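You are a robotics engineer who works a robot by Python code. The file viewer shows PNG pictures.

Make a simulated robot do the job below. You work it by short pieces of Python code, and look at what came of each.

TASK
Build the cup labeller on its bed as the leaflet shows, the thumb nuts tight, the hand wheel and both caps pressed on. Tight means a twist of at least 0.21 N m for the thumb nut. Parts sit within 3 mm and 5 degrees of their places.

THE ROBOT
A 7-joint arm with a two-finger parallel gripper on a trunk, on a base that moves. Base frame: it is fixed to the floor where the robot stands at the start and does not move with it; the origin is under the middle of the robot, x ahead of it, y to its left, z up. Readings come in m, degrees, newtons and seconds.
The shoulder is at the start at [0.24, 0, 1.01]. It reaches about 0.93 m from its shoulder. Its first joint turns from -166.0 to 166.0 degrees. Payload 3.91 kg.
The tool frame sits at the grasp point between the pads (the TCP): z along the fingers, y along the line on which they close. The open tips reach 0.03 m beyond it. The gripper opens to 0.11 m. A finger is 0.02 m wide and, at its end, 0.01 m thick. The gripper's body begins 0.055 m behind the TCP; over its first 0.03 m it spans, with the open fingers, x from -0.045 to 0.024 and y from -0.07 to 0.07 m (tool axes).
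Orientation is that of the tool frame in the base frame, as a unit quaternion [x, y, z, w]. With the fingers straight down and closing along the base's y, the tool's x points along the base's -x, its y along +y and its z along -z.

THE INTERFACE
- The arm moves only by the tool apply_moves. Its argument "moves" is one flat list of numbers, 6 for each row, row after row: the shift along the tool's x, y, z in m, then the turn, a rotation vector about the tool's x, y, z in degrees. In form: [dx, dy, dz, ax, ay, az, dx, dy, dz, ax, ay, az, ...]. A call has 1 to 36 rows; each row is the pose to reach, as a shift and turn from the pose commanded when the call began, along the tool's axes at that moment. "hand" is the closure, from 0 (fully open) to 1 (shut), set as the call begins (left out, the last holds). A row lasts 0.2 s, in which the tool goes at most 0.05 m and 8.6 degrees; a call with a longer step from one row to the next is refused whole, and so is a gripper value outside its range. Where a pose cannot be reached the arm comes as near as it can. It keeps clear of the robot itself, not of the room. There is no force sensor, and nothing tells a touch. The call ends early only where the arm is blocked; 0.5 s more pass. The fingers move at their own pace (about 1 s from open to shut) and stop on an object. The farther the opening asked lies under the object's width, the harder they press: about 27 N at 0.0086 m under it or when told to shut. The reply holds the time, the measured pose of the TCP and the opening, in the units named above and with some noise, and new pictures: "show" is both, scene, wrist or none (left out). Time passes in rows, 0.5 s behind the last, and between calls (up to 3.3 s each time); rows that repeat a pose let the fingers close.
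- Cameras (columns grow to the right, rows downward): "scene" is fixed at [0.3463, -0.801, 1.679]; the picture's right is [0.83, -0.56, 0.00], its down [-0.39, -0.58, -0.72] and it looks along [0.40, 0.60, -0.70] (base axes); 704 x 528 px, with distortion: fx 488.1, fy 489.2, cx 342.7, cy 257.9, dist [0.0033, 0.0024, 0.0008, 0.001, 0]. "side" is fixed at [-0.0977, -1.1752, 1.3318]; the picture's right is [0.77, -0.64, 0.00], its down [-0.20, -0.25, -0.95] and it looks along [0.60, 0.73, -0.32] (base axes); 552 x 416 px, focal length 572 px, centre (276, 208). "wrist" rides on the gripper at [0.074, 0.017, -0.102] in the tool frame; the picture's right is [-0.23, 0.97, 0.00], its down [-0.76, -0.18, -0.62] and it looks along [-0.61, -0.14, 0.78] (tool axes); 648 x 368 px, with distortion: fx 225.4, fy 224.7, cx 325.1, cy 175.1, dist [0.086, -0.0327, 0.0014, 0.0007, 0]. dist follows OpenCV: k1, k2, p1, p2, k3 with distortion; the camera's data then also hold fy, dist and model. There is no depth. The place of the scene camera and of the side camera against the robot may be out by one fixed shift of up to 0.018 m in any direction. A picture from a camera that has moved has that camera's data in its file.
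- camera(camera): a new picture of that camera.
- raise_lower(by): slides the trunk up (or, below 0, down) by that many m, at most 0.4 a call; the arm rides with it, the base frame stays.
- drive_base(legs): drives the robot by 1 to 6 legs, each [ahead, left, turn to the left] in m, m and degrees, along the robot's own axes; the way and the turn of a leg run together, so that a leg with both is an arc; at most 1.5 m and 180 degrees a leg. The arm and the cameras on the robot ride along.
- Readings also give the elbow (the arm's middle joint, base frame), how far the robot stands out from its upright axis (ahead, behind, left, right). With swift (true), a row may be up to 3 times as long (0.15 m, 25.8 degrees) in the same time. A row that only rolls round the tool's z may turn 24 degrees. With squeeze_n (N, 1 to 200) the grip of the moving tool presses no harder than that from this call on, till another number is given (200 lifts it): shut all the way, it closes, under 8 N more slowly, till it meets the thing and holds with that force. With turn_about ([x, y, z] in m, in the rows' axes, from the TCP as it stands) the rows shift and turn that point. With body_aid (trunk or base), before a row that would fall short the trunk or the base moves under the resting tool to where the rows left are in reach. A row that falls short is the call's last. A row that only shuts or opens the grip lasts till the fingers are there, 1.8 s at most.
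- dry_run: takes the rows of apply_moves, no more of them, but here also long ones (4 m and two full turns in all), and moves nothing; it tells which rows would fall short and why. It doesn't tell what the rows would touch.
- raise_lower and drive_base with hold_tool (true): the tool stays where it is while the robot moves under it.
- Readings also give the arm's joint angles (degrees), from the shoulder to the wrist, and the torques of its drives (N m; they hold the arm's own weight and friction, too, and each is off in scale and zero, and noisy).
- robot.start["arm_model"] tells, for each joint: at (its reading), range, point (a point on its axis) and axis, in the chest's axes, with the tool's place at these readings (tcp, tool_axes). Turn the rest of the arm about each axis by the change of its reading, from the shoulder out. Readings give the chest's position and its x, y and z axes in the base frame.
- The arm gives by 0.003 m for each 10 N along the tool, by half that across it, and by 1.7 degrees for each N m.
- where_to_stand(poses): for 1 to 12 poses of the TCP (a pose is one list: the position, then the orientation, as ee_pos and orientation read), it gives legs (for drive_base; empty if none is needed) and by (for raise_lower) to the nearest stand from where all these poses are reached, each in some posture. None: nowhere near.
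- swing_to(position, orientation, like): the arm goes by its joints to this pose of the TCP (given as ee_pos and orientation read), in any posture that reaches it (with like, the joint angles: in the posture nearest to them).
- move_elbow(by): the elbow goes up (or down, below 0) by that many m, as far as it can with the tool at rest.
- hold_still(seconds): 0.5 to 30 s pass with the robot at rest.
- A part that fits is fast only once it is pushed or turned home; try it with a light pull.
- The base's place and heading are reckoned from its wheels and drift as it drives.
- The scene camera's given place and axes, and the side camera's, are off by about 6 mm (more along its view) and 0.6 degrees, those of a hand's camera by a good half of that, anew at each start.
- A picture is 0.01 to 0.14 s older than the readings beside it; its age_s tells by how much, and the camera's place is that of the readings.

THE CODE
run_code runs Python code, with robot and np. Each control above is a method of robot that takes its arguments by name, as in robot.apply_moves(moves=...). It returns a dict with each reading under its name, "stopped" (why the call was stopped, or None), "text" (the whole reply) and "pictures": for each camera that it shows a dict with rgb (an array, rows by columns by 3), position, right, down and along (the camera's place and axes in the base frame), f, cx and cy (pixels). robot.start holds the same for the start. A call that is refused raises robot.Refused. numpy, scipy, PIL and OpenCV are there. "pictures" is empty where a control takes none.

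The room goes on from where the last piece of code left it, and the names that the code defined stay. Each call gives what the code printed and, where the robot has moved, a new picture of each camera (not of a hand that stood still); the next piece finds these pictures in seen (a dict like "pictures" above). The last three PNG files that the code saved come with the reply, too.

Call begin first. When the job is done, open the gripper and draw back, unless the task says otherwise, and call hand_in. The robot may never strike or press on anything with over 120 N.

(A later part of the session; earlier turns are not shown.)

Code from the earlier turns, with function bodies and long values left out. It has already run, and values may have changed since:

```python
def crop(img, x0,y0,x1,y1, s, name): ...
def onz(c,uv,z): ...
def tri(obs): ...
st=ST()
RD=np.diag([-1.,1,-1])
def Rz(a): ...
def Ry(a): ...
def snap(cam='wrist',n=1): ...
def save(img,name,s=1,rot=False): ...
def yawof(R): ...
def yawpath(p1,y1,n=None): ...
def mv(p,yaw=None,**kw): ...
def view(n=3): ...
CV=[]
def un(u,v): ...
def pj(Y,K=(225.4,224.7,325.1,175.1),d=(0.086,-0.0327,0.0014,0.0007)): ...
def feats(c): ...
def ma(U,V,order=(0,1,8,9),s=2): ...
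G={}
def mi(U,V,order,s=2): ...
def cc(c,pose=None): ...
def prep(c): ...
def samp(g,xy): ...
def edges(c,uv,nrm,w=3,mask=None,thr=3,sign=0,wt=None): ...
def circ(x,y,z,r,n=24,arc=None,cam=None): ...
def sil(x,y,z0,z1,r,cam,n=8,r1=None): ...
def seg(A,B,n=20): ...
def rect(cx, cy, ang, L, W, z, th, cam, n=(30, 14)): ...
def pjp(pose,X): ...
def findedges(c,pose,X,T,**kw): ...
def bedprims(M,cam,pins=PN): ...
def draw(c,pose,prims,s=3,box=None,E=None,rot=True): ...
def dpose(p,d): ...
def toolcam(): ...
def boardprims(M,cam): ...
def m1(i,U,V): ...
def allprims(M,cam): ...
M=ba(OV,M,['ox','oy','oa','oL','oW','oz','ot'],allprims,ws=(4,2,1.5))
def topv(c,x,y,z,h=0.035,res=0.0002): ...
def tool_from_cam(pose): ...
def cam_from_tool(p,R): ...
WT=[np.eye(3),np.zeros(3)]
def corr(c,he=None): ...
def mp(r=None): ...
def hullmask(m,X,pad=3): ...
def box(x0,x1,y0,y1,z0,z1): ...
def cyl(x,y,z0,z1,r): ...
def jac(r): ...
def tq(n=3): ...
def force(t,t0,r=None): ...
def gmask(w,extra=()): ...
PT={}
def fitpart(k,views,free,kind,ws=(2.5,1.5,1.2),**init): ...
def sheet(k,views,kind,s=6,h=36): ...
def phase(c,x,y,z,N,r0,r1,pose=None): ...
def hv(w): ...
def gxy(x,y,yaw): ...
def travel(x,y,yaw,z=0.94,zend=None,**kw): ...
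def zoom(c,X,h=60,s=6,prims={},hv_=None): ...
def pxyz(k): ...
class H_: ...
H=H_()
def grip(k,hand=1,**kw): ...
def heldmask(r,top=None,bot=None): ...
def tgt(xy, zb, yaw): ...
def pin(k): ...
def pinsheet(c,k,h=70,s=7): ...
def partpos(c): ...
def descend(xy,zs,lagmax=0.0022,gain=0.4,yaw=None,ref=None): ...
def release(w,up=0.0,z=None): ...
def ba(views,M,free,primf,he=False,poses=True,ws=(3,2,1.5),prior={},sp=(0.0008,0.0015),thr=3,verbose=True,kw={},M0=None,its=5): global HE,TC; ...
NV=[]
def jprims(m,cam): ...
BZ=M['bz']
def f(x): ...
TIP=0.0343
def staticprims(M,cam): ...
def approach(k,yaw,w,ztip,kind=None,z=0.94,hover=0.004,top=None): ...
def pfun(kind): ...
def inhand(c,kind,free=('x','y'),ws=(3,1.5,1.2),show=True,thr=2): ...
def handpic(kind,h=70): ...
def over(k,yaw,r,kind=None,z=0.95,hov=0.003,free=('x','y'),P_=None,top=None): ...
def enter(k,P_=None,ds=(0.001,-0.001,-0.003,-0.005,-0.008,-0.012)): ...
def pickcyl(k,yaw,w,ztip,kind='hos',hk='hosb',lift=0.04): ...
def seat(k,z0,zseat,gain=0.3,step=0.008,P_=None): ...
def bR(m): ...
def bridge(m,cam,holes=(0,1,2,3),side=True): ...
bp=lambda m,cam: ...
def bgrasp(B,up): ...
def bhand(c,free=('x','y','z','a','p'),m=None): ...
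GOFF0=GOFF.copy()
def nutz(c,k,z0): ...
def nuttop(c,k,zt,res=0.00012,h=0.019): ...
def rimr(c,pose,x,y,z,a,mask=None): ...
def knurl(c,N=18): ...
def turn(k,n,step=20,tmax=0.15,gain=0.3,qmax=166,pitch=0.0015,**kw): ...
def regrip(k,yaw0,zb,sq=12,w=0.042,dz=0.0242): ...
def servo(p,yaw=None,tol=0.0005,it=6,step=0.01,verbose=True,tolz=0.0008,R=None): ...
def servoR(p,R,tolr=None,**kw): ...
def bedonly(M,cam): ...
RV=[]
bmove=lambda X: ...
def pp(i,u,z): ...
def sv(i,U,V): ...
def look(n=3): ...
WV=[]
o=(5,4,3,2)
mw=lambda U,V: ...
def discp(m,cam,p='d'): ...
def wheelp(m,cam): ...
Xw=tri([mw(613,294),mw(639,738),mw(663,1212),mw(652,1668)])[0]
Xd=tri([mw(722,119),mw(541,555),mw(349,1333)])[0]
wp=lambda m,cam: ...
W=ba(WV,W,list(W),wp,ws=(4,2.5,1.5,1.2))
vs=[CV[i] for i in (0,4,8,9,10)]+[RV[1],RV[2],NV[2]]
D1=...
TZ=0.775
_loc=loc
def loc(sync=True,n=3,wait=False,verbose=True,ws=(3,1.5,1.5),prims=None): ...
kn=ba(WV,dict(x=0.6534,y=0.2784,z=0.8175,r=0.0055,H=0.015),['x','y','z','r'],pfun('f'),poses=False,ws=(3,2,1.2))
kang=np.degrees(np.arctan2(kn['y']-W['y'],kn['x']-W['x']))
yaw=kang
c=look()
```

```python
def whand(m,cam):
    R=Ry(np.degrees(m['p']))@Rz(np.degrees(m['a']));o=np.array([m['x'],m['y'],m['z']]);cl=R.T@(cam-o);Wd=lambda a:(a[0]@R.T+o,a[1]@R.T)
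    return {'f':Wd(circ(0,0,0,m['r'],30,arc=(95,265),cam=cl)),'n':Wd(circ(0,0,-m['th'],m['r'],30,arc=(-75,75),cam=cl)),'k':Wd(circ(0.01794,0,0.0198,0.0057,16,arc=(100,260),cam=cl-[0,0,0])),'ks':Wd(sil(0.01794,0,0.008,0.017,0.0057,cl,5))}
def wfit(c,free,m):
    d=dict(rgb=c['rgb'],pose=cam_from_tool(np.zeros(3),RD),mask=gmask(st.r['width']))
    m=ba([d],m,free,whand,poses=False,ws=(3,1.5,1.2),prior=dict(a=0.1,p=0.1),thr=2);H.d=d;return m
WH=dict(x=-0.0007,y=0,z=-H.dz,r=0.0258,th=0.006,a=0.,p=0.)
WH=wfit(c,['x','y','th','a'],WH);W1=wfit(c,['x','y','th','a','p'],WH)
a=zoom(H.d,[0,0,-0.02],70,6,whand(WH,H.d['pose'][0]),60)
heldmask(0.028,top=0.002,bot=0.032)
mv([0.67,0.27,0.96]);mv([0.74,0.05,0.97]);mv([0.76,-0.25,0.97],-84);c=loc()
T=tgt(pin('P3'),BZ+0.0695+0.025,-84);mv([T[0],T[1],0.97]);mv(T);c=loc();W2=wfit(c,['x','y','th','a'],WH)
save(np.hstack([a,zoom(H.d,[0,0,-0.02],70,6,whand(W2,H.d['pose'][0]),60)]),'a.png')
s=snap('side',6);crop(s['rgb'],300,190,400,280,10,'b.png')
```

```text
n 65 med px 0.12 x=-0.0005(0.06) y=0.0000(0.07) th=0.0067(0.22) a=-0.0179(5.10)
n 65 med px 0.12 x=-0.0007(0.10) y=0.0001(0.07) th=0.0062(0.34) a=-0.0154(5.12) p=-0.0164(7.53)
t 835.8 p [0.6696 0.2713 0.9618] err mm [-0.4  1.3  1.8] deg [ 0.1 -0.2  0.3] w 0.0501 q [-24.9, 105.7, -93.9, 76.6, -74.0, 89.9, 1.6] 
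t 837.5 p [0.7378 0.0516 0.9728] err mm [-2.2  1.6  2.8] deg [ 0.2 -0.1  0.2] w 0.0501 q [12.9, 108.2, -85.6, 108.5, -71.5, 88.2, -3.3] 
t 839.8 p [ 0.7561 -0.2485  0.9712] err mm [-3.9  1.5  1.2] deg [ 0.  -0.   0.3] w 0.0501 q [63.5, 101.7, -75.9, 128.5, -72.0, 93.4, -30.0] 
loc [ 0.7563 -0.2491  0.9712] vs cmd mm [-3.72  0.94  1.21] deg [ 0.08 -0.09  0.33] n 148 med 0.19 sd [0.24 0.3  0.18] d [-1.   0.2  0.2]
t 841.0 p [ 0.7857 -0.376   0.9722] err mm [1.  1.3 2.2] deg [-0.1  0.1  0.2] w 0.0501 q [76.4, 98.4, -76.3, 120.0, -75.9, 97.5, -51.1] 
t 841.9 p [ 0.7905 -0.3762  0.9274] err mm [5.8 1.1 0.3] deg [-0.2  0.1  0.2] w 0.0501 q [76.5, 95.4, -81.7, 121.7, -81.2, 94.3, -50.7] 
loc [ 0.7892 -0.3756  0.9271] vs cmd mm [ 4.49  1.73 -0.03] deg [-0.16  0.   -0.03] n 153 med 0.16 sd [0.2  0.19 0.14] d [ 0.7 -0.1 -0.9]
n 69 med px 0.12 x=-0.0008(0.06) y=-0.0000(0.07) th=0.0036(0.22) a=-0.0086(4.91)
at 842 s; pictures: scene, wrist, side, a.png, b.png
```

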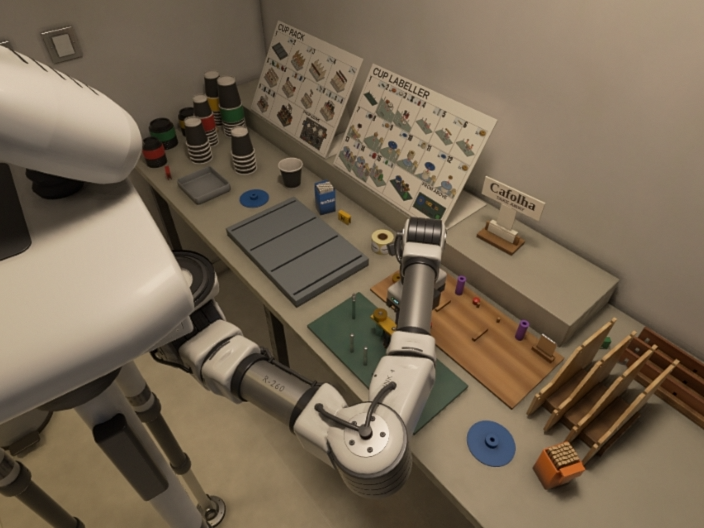

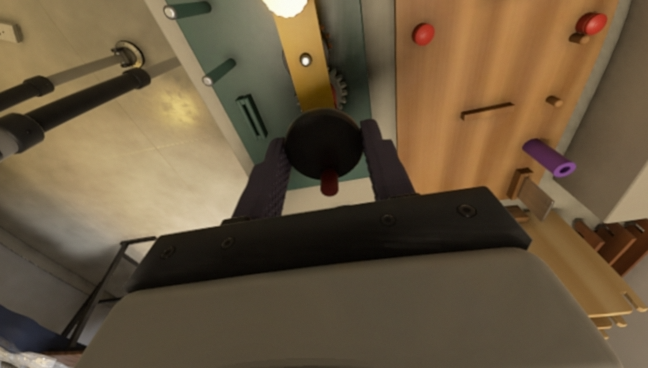

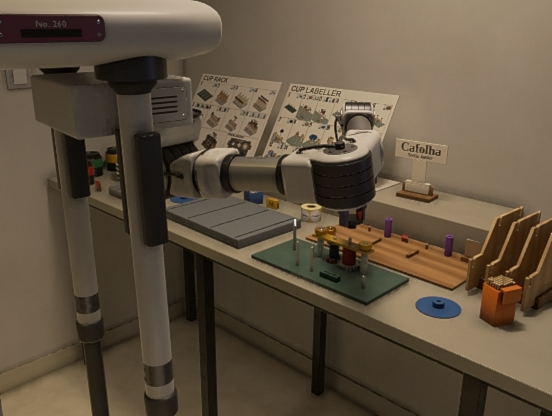

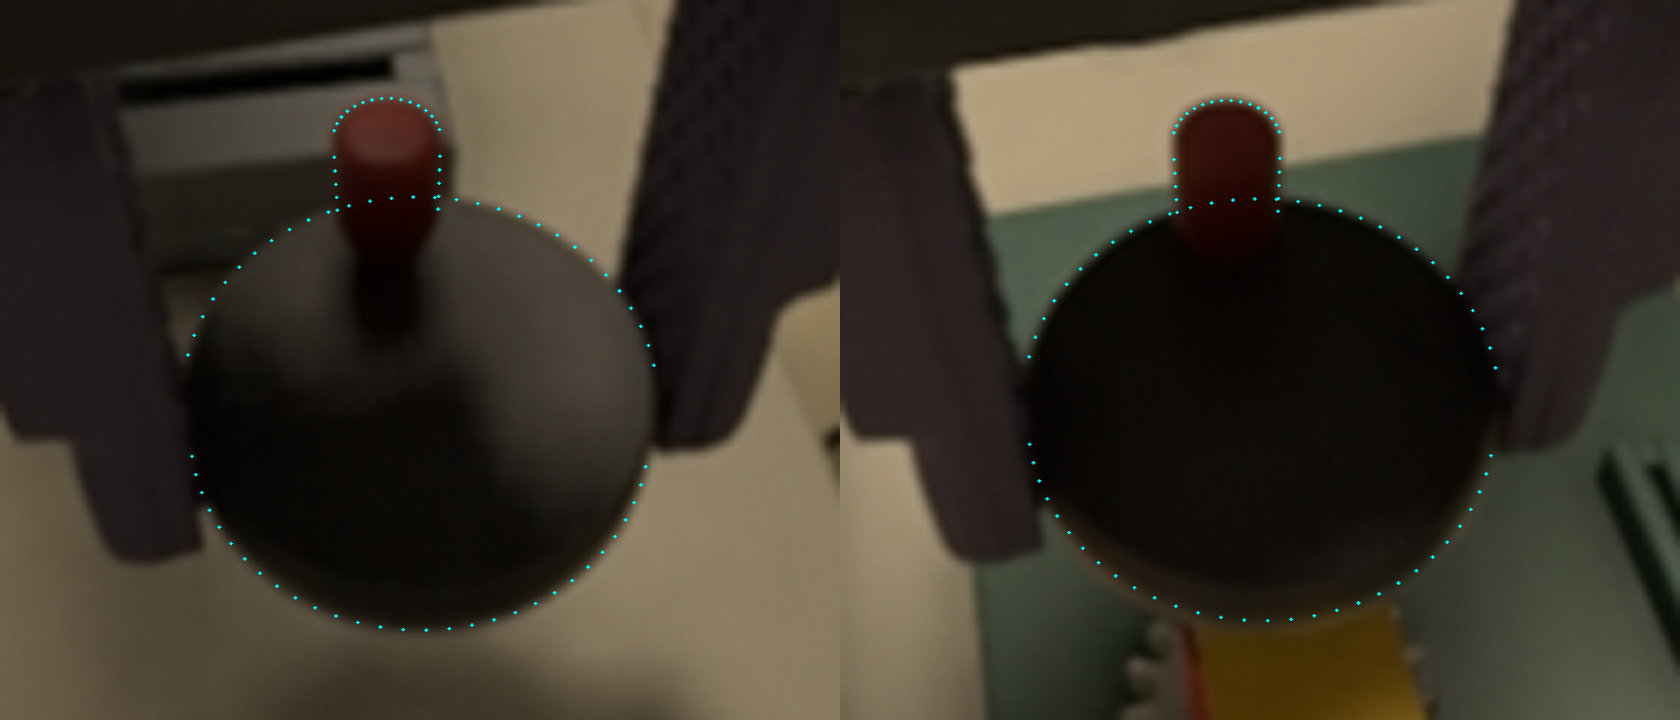

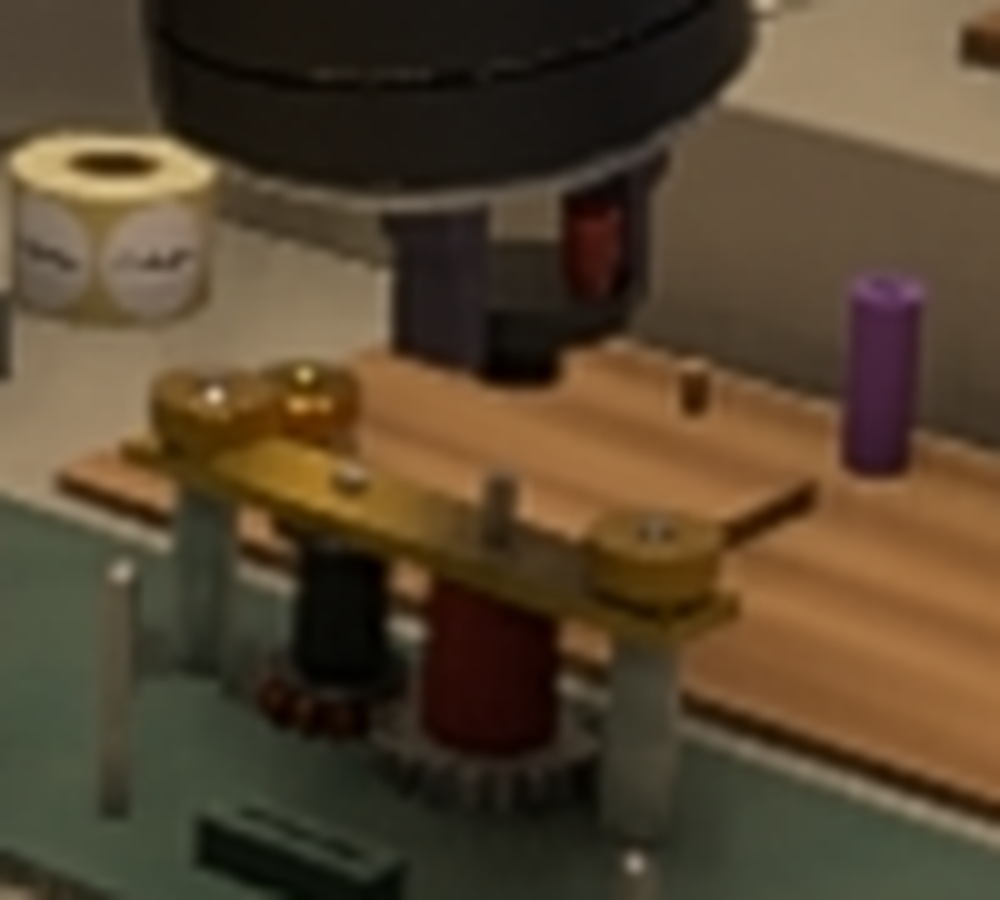

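```python
PT['sh']=dict(x=M['P3x'],y=M['P3y'],z=BZ+0.0695,r=0.0028,H=0.01)
fitpart('sh',RV[1:],['x','y','z','r'],'o',ws=(2,1.5,1.2));print((pxyz('sh')-[M['P3x'],M['P3y'],BZ])*1e3)
SH=np.array([M['P3x'],M['P3y'],BZ+0.0700])
H.off=np.array([0.0007,0.0,H.dz]);H.h=0.0225
c=servo(tgt(SH,SH[2]+0.004,-84),tol=0.0005,it=8)
ok=descend(SH,SH[2]+np.array([0.002,0.0005,-0.001,-0.0025,-0.004,-0.0055,-0.007,-0.0085,-0.010,-0.0115,-0.013]),lagmax=0.003)
W2=wfit(st.c,['x','y','z','a','p'],dict(WH,th=0.005));save(zoom(H.d,[0,0,-0.02],70,6,whand(W2,H.d['pose'][0]),60),'a.png')
s=snap('side',6);crop(s['rgb'],300,190,400,280,10,'b.png')
```

```text
sh n 64 med px 0.14 x=0.7835(0.23) y=-0.3769(0.08) z=0.8566(0.41) r=0.0024(0.04)
[-1.2095 -0.3036 69.8519]
servo 1 err [ 0.05 -0.13  0.13] [-0.1  -0.03 -0.04] n 150 med 0.16 d [ 0.5 -0.4 -0.2]
cmd 72.0 is 73.2 lag 1.2 xy [0.21 0.22] F [ 1.8  0.5 -0.2] n 149
cmd 70.5 is 72.0 lag 1.5 xy [-0.25 -0.35] F [ 1.9  1.2 -0.4] n 149
cmd 69.0 is 69.9 lag 0.9 xy [-0.36 -0.63] F [ 1.3  0.6 -0.2] n 150
cmd 67.5 is 68.9 lag 1.4 xy [-0.39 -0.65] F [ 1.4  0.7 -0.1] n 148
cmd 66.0 is 66.6 lag 0.6 xy [-0.33 -0.61] F [1.9 0.8 0.2] n 149
cmd 64.5 is 65.1 lag 0.6 xy [0.09 0.31] F [-0.2  0.7 -0.2] n 152
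cmd 63.0 is 64.4 lag 1.4 xy [0.2  0.22] F [ 1.7  0.4 -0.1] n 151
cmd 61.5 is 63.4 lag 1.9 xy [0.19 0.18] F [ 2.3  0.6 -0.1] n 153
cmd 60.0 is 60.9 lag 0.9 xy [0.03 0.27] F [ 1.7  0.5 -0.5] n 154
cmd 58.5 is 59.2 lag 0.7 xy [-0.28 -0.14] F [ 2.8  1.  -0.2] n 154
cmd 57.0 is 58.9 lag 1.9 xy [-0.1  -0.76] F [-0.2  1.2  2.1] n 151
n 70 med px 0.14 x=0.0006(0.12) y=-0.0003(0.07) z=-0.0248(0.21) a=-0.0225(5.23) p=-0.0053(6.39)
at 849 s; pictures: scene, wrist, side, a.png, b.png
```

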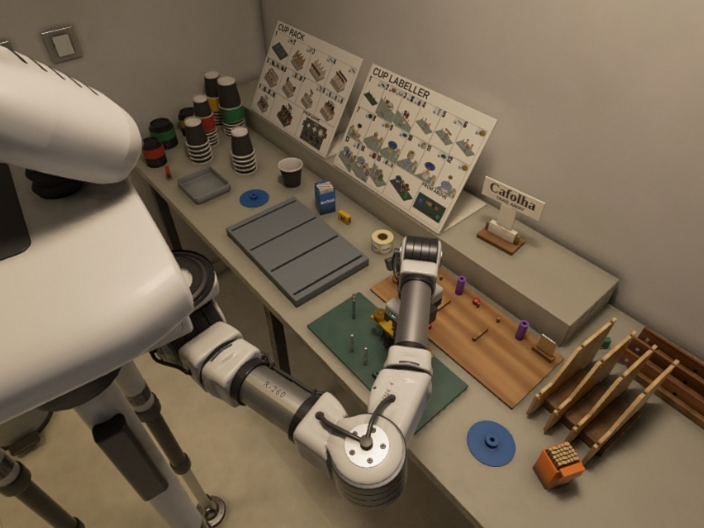

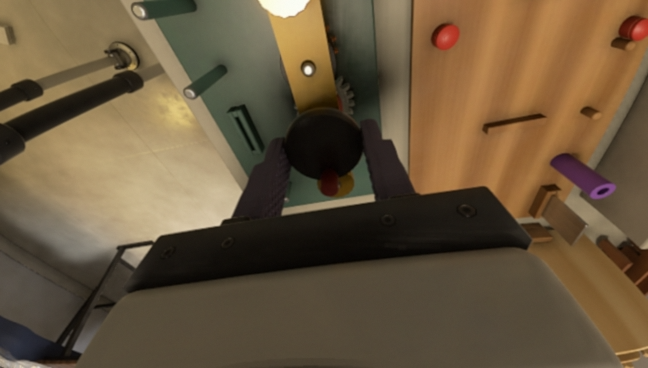

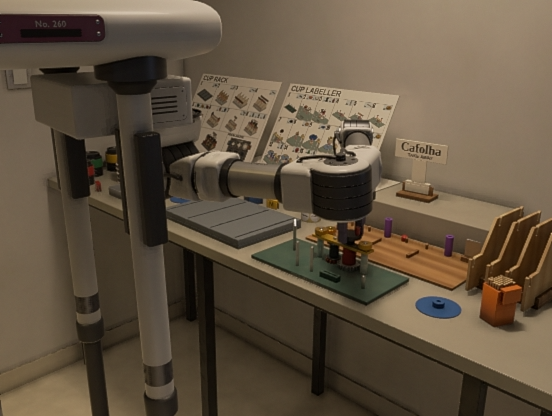

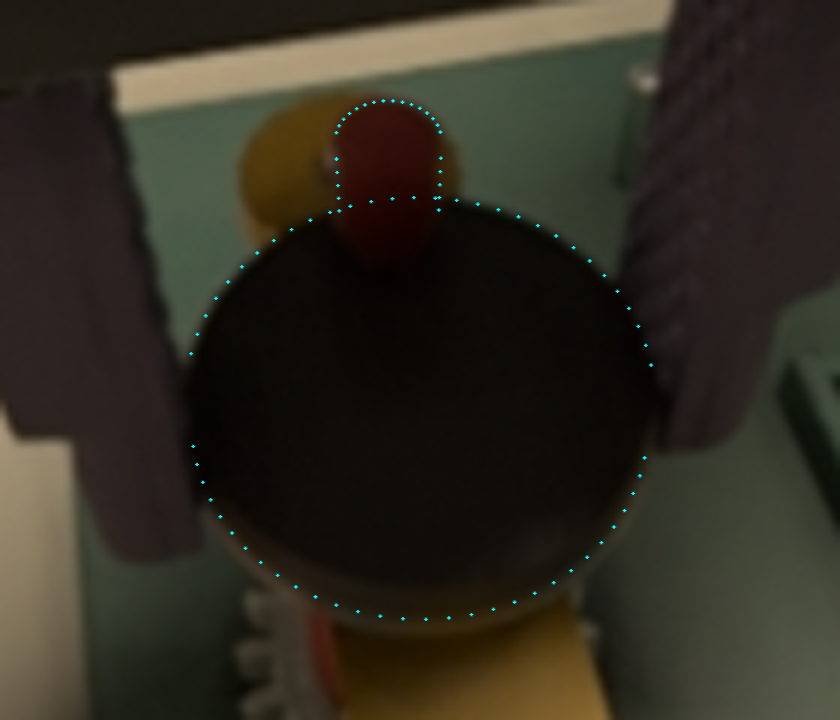

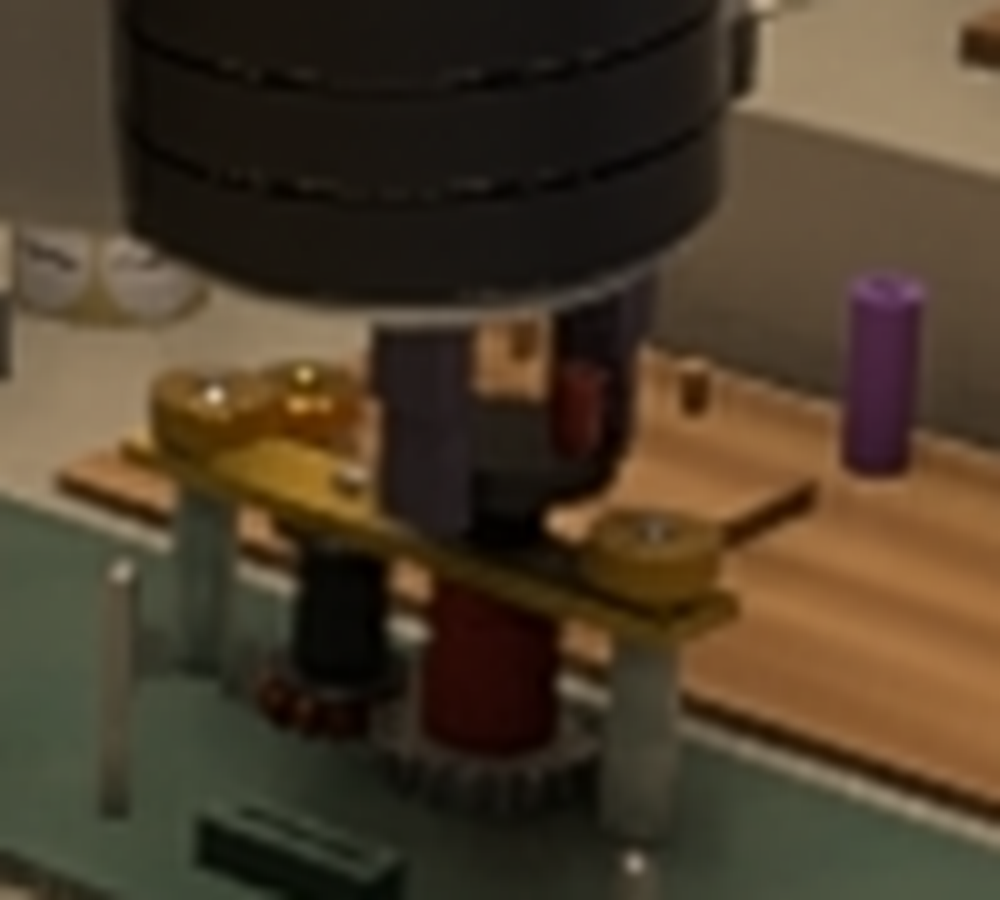

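```python
st.t0=np.array(st.log[-5][2]['joint torques'])
def push(n,step=0.001,fmax=22,f=None):
    for i in range(n):
        mv(st.p+[0,0,-step],quiet=True,hold=0);c=loc(sync=False,verbose=False);st.c=c;F=force(st.r['joint torques'],st.t0)
        print('cmd %.1f tool %.2f lag %.1f'%((st.p[2]-BZ)*1e3,(c['tool'][0][2]-BZ)*1e3,(c['tool'][0][2]-st.p[2])*1e3),'xy',np.round((c['tool'][0]-st.p)[:2]*1e3,1),'F',F[:3].round(1),f(c) if f else '')
        if (c['tool'][0][2]-st.p[2])*3000>fmax+4: break
def wz(c):
    d=dict(rgb=c['rgb'],pose=cam_from_tool(np.zeros(3),RD),mask=gmask(st.r['width']))
    m=ba([d],dict(WH,th=0.005,x=-0.0007),['z','y','p'],lambda m,cam:{k:v for k,v in whand(m,cam).items() if k!='n'},poses=False,ws=(3,1.5,1.2),prior=dict(p=0.1),thr=2,verbose=False)
    return 'dz %.1f top %.1f tilt %.1f'%(-m['z']*1e3,(c['tool'][0][2]+m['z']-BZ)*1e3,np.degrees(m['p']))
print(wz(st.c));push(9,f=wz)
```

```text
dz 23.5 top 81.2 tilt -0.2
cmd 101.8 tool 105.10 lag 3.3 xy [-0.4  0.2] F [-1.7 -1.   4.8] dz 23.4 top 81.7 tilt -0.2
cmd 100.8 tool 105.17 lag 4.4 xy [-0.3  0.2] F [-1.  -0.7  5.8] dz 23.5 top 81.7 tilt -0.4
cmd 99.8 tool 105.18 lag 5.4 xy [-0.4  0.2] F [-0.   0.5 10.5] dz 23.5 top 81.7 tilt -0.4
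cmd 98.8 tool 105.18 lag 6.4 xy [-0.4  0.1] F [-0.3  0.7 12.6] dz 23.5 top 81.7 tilt -0.4
cmd 97.8 tool 105.16 lag 7.4 xy [-0.5  0. ] F [-0.9  0.2 15.3] dz 23.5 top 81.7 tilt -0.4
cmd 96.8 tool 105.17 lag 8.4 xy [-0.5  0. ] F [-1.6 -0.  17.5] dz 23.5 top 81.7 tilt -0.4
cmd 95.8 tool 105.20 lag 9.4 xy [-0.5 -0. ] F [-3.1  0.5 18.9] dz 23.5 top 81.7 tilt -0.4
at 851 s; pictures: scene, wrist, side
```

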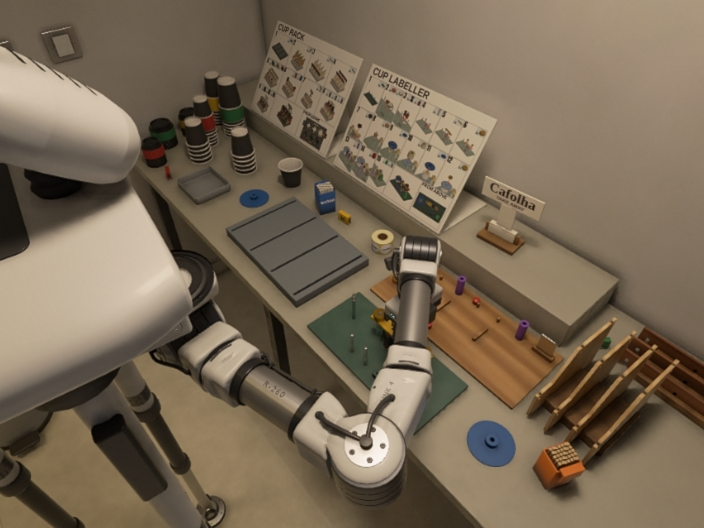

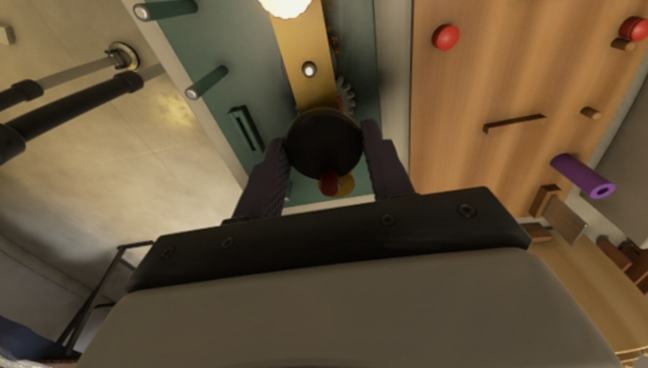

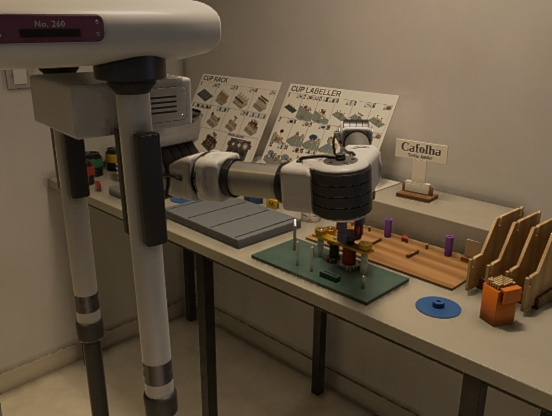

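```python
mv(st.p+[0,0,0.008],quiet=True,step=0.004);st.c=loc(sync=False)
push(6,step=-0.001,f=wz)
```

```text
loc [ 0.7844 -0.3774  0.8919] vs cmd mm [-0.39 -0.12  1.44] deg [-0.13  0.14 -0.06] n 154 med 0.16 sd [0.15 0.15 0.12] d [-0.3  1.7 -0.1]
cmd 104.8 tool 105.81 lag 1.1 xy [ 0.1 -0.3] F [-2.5  1.  -2.5] dz 23.4 top 82.4 tilt -0.3
cmd 105.8 tool 105.78 lag 0.0 xy [ 0.2 -0.3] F [ 1.2  1.  -7.2] dz 23.4 top 82.4 tilt -0.1
cmd 106.8 tool 105.86 lag -0.9 xy [ 0.3 -0.2] F [-5.2 -0.1 -6. ] dz 23.5 top 82.4 tilt -0.5
cmd 107.8 tool 105.83 lag -1.9 xy [ 0.6 -0.2] F [-0.5  0.6 -9.6] dz 23.5 top 82.4 tilt -0.2
cmd 108.8 tool 110.57 lag 1.8 xy [ 0.5 -0.4] F [-1.2  0.7 -0.1] dz 23.2 top 87.4 tilt 0.4
cmd 109.8 tool 110.62 lag 0.9 xy [ 0.6 -0.4] F [-1.2  0.4 -1.7] dz 23.2 top 87.4 tilt 0.1
at 855 s; pictures: scene, wrist, side
```

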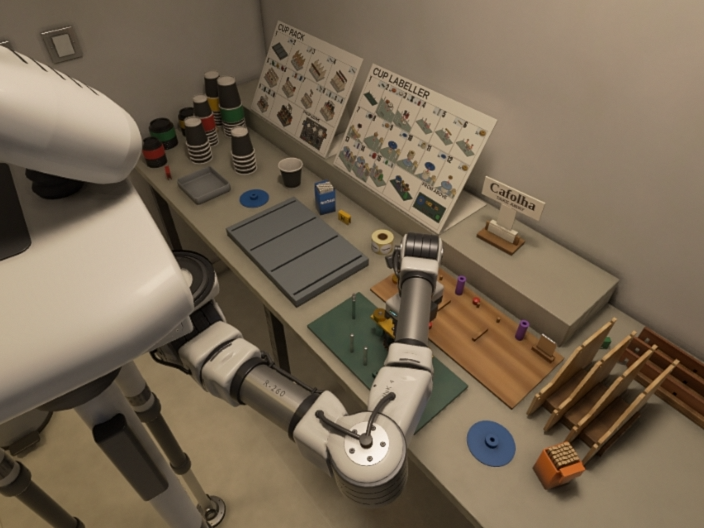

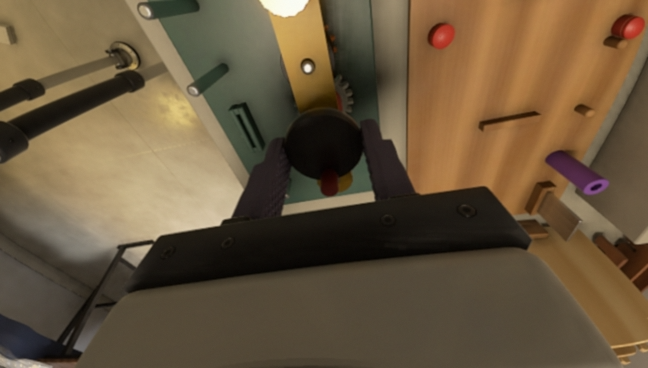

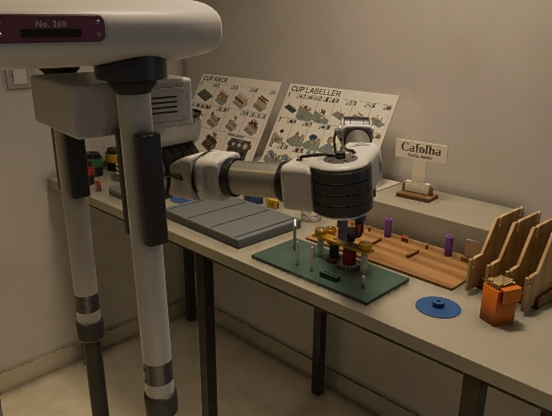

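```python
import inspect
c=loc(sync=False);print((c['tool'][0][2]-BZ)*1e3,wz(c),st.r['joint torques'],st.t0)
push(9,f=wz)
```

```text
loc [ 0.7855 -0.3777  0.8974] vs cmd mm [ 0.65 -0.38  0.88] deg [-0.16  0.04 -0.05] n 148 med 0.15 sd [0.16 0.16 0.12] d [-0.2 -0.2  0.1]
110.62938259723443 dz 23.1 top 87.5 tilt 0.5 [0.06, 13.75, 7.54, -0.63, -0.09, -0.03, -0.05] [ 0.09 12.97  7.31 -0.11 -0.23 -0.17 -0.08]
cmd 108.8 tool 110.23 lag 1.5 xy [ 0.2 -0.8] F [0.9 1.7 0.1] dz 23.2 top 87.0 tilt 0.3
cmd 107.8 tool 109.20 lag 1.4 xy [ 0.1 -0.8] F [-0.   0.6  0.2] dz 23.4 top 85.8 tilt -0.3
cmd 106.8 tool 108.83 lag 2.1 xy [ 0.4 -0.1] F [-1.7  0.2 -0.1] dz 23.5 top 85.4 tilt -0.5
cmd 105.8 tool 108.05 lag 2.3 xy [ 0.6 -0. ] F [0.5 0.1 0.1] dz 23.4 top 84.7 tilt -0.3
cmd 104.8 tool 106.46 lag 1.7 xy [0.7 0.1] F [0.5 0.1 0.5] dz 23.4 top 83.0 tilt -0.3
cmd 103.8 tool 105.33 lag 1.6 xy [0.6 0. ] F [-0.1 -0.2  0.3] dz 23.4 top 82.0 tilt 0.0
cmd 102.8 tool 104.98 lag 2.2 xy [-0.1  0.4] F [-0.1 -0.9  2.2] dz 23.4 top 81.6 tilt -0.2
cmd 101.8 tool 105.23 lag 3.5 xy [-0.1  0.1] F [-2.6  0.1  7.6] dz 23.4 top 81.8 tilt -0.3
cmd 100.8 tool 105.14 lag 4.4 xy [ 0.2 -0. ] F [-1.3  0.5  6.1] dz 23.4 top 81.7 tilt -0.3
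at 859 s; pictures: scene, wrist, side
```

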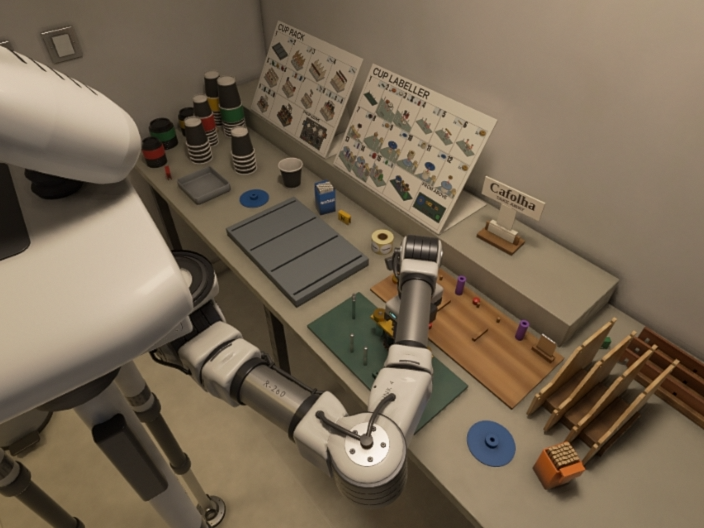

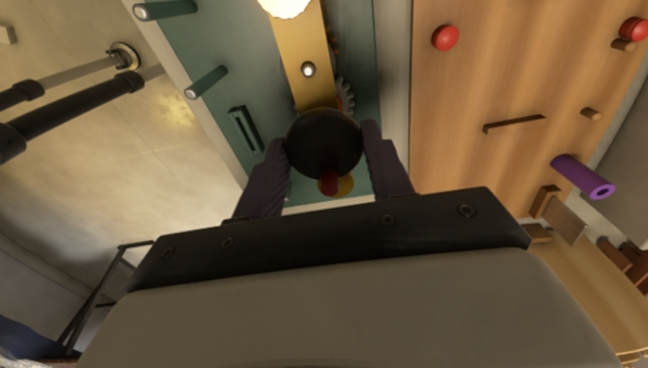

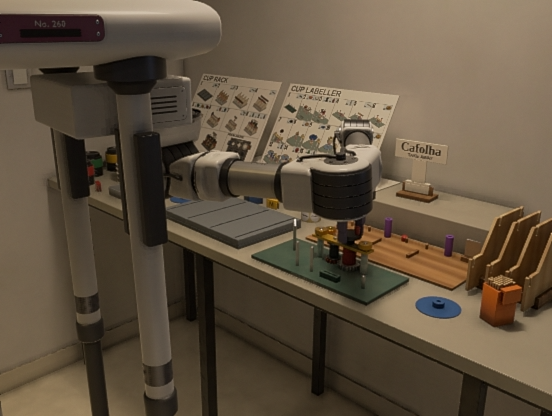

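```python
push(5,f=wz)
```

```text
cmd 99.8 tool 105.12 lag 5.4 xy [0.3 0. ] F [-4.5 -0.8  9.4] dz 23.4 top 81.7 tilt -0.2
cmd 98.8 tool 105.14 lag 6.4 xy [0.5 0.1] F [-2.   1.3 12.3] dz 23.4 top 81.7 tilt -0.1
cmd 97.8 tool 105.08 lag 7.3 xy [ 0.3 -0. ] F [-0.   0.4 13.8] dz 23.4 top 81.7 tilt -0.3
cmd 96.8 tool 105.10 lag 8.4 xy [0. 0.] F [ 0.2 -0.1 17.5] dz 23.4 top 81.7 tilt -0.2
cmd 95.8 tool 105.12 lag 9.4 xy [-0.1  0. ] F [-1.2 -0.2 19.6] dz 23.4 top 81.7 tilt -0.2
at 861 s; pictures: scene, wrist, side
```

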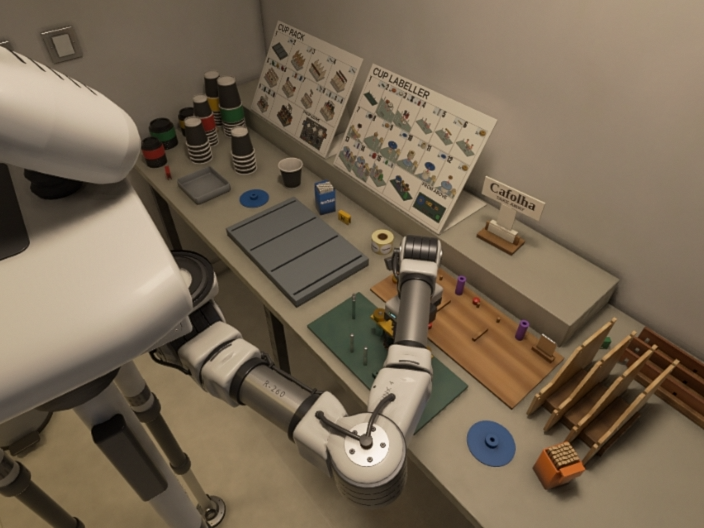

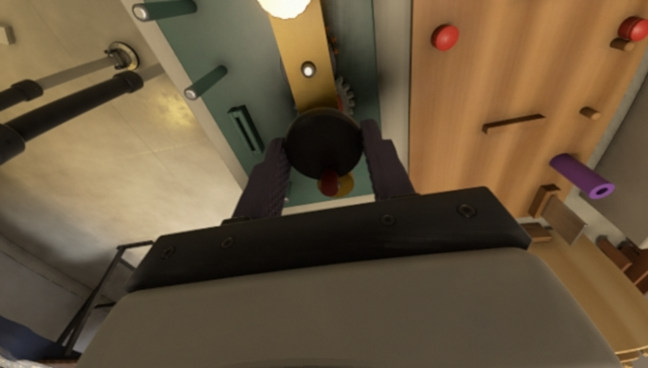

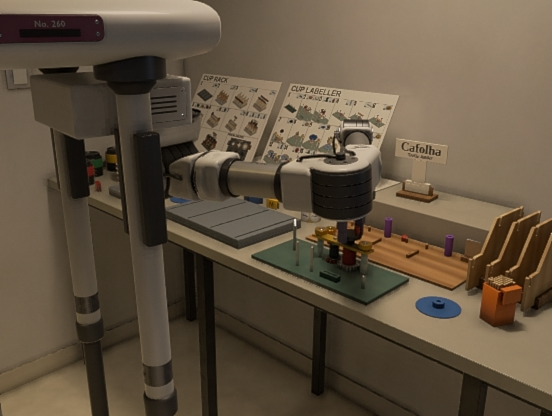

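```python
def pull(zs,f=None,fmin=-3.5):
    for z in zs:
        mv([st.p[0],st.p[1],BZ+z/1e3],quiet=True,hold=0,step=0.004);c=loc(sync=False,verbose=False);st.c=c;F=force(st.r['joint torques'],st.t0)
        print('cmd %.1f tool %.2f lag %.1f'%((st.p[2]-BZ)*1e3,(c['tool'][0][2]-BZ)*1e3,(c['tool'][0][2]-st.p[2])*1e3),'F',F[:3].round(1),f(c) if f else '')
        if F[2]<fmin: break
pull([100,103,104.5,105.5,106.3,107.0],wz,fmin=-5)
```

```text
cmd 100.0 tool 105.12 lag 5.1 F [ 0.1 -0.5  7.4] dz 23.4 top 81.7 tilt -0.3
cmd 103.0 tool 105.13 lag 2.1 F [1.1 0.3 0.1] dz 23.4 top 81.7 tilt -0.3
cmd 104.5 tool 105.76 lag 1.3 F [-2.5  1.4 -2.3] dz 23.4 top 82.3 tilt -0.5
cmd 105.5 tool 105.79 lag 0.3 F [ 1.8  2.8 -4.2] dz 23.4 top 82.4 tilt -0.5
cmd 106.3 tool 105.75 lag -0.5 F [-1.7  1.  -6.6] dz 23.4 top 82.3 tilt -0.5
at 863 s; pictures: scene, wrist, side
```

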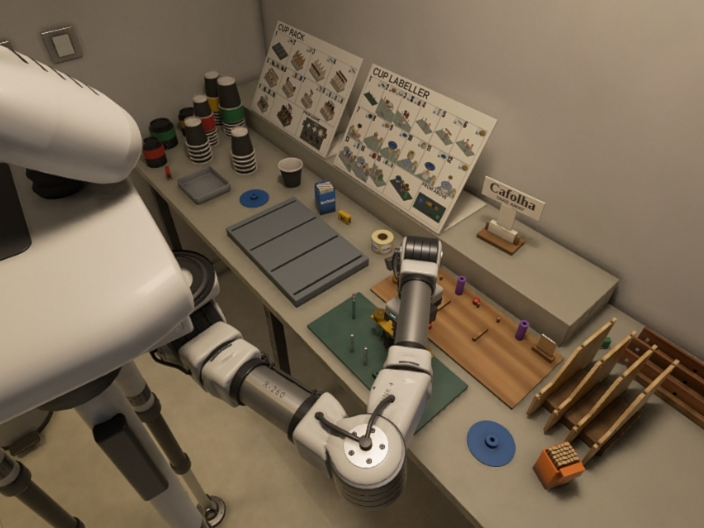

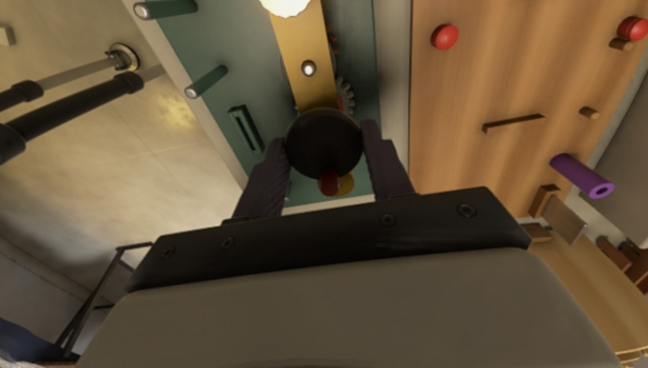

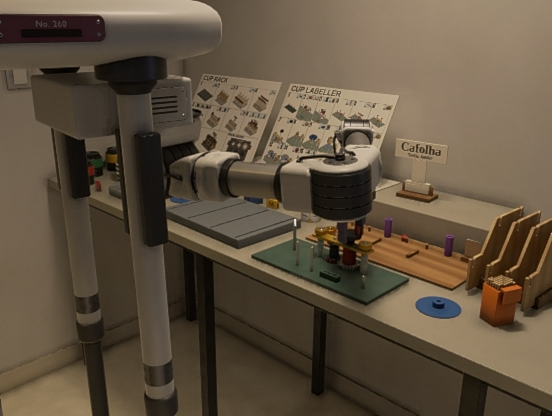

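```python
pull([103,100,98,101,103.3],wz,fmin=-8)
release(0.066,z=0.95)
c=loc()
save(c['rgb'],'a.png',2,rot=True)
```

```text
cmd 103.0 tool 105.68 lag 2.7 F [1.3 3.2 1.6] dz 23.4 top 82.2 tilt -0.3
cmd 100.0 tool 105.27 lag 5.3 F [-3.2  2.2  9.6] dz 23.4 top 81.9 tilt -0.2
cmd 98.0 tool 105.15 lag 7.2 F [-3.5  2.5 14.4] dz 23.4 top 81.8 tilt -0.1
cmd 101.0 tool 105.15 lag 4.2 F [-1.7  3.   2.7] dz 23.4 top 81.8 tilt -0.0
cmd 103.3 tool 105.21 lag 1.9 F [-4.4  0.7 -0.8] dz 23.4 top 81.8 tilt -0.3
t 867.8 p [ 0.7847 -0.3799  0.9502] err mm [-0.1 -2.6  0.2] deg [-0.   0.2  0. ] w 0.0662 q [77.1, 97.2, -78.5, 121.0, -77.7, 96.2, -51.3] 
loc [ 0.785  -0.3784  0.95  ] vs cmd mm [ 0.16 -1.1  -0.03] deg [-0.07  0.25 -0.06] n 178 med 0.15 sd [0.21 0.21 0.16] d [ 0.5 -1.  -1. ]
at 868 s; pictures: scene, wrist, side, a.png
```

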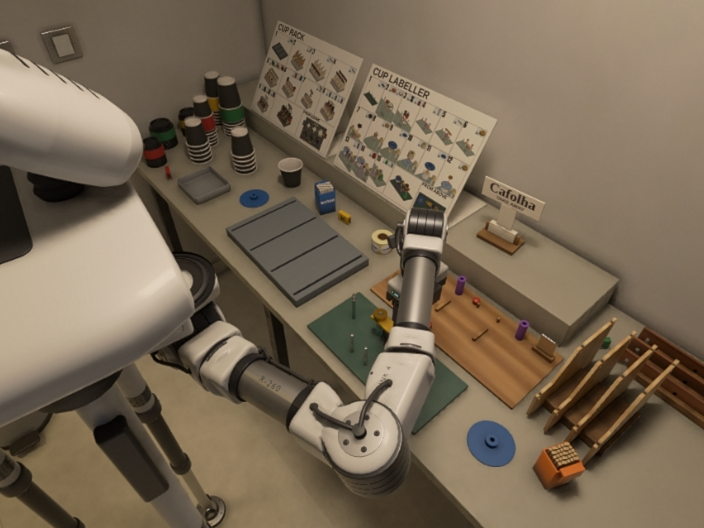

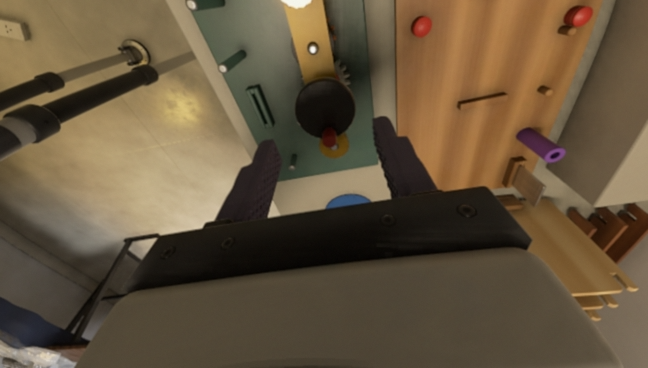

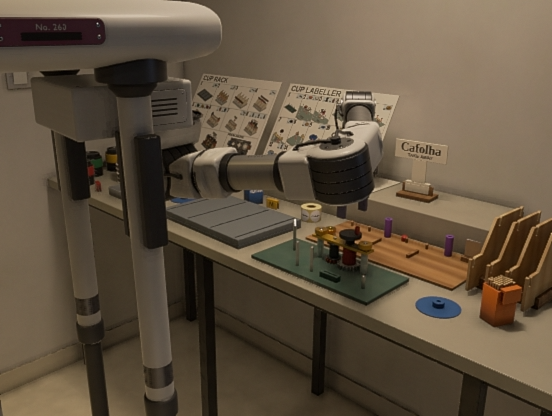

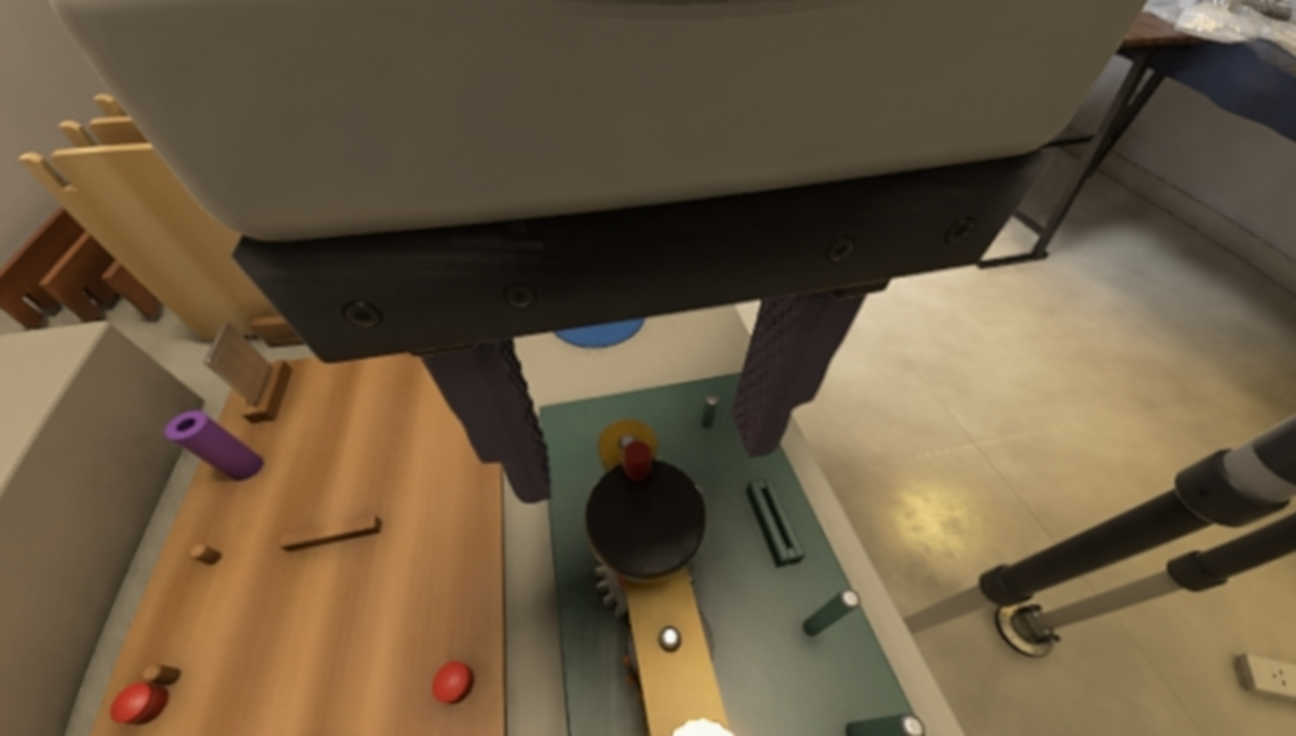

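```python
S=snap('scene',8);Sd=snap('side',8)
crop(S['rgb'],120,50,400,260,5,'a.png')
crop(S['rgb'],460,260,704,528,5,'b.png')
crop(S['rgb'],320,120,640,360,4,'c.png')
print(onz(S,(606,345),0.78))
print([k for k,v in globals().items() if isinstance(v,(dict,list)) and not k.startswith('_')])
```

```text
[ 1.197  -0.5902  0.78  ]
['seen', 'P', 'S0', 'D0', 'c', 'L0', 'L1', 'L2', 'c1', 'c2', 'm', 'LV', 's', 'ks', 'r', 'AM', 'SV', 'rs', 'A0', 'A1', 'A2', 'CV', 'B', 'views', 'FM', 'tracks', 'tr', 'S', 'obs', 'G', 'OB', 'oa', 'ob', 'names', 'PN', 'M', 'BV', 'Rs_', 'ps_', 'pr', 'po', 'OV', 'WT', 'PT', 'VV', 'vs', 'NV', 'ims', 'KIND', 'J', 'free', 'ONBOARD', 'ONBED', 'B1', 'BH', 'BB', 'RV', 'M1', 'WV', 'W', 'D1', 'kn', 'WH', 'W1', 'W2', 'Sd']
at 868 s; pictures: a.png, b.png, c.png
```

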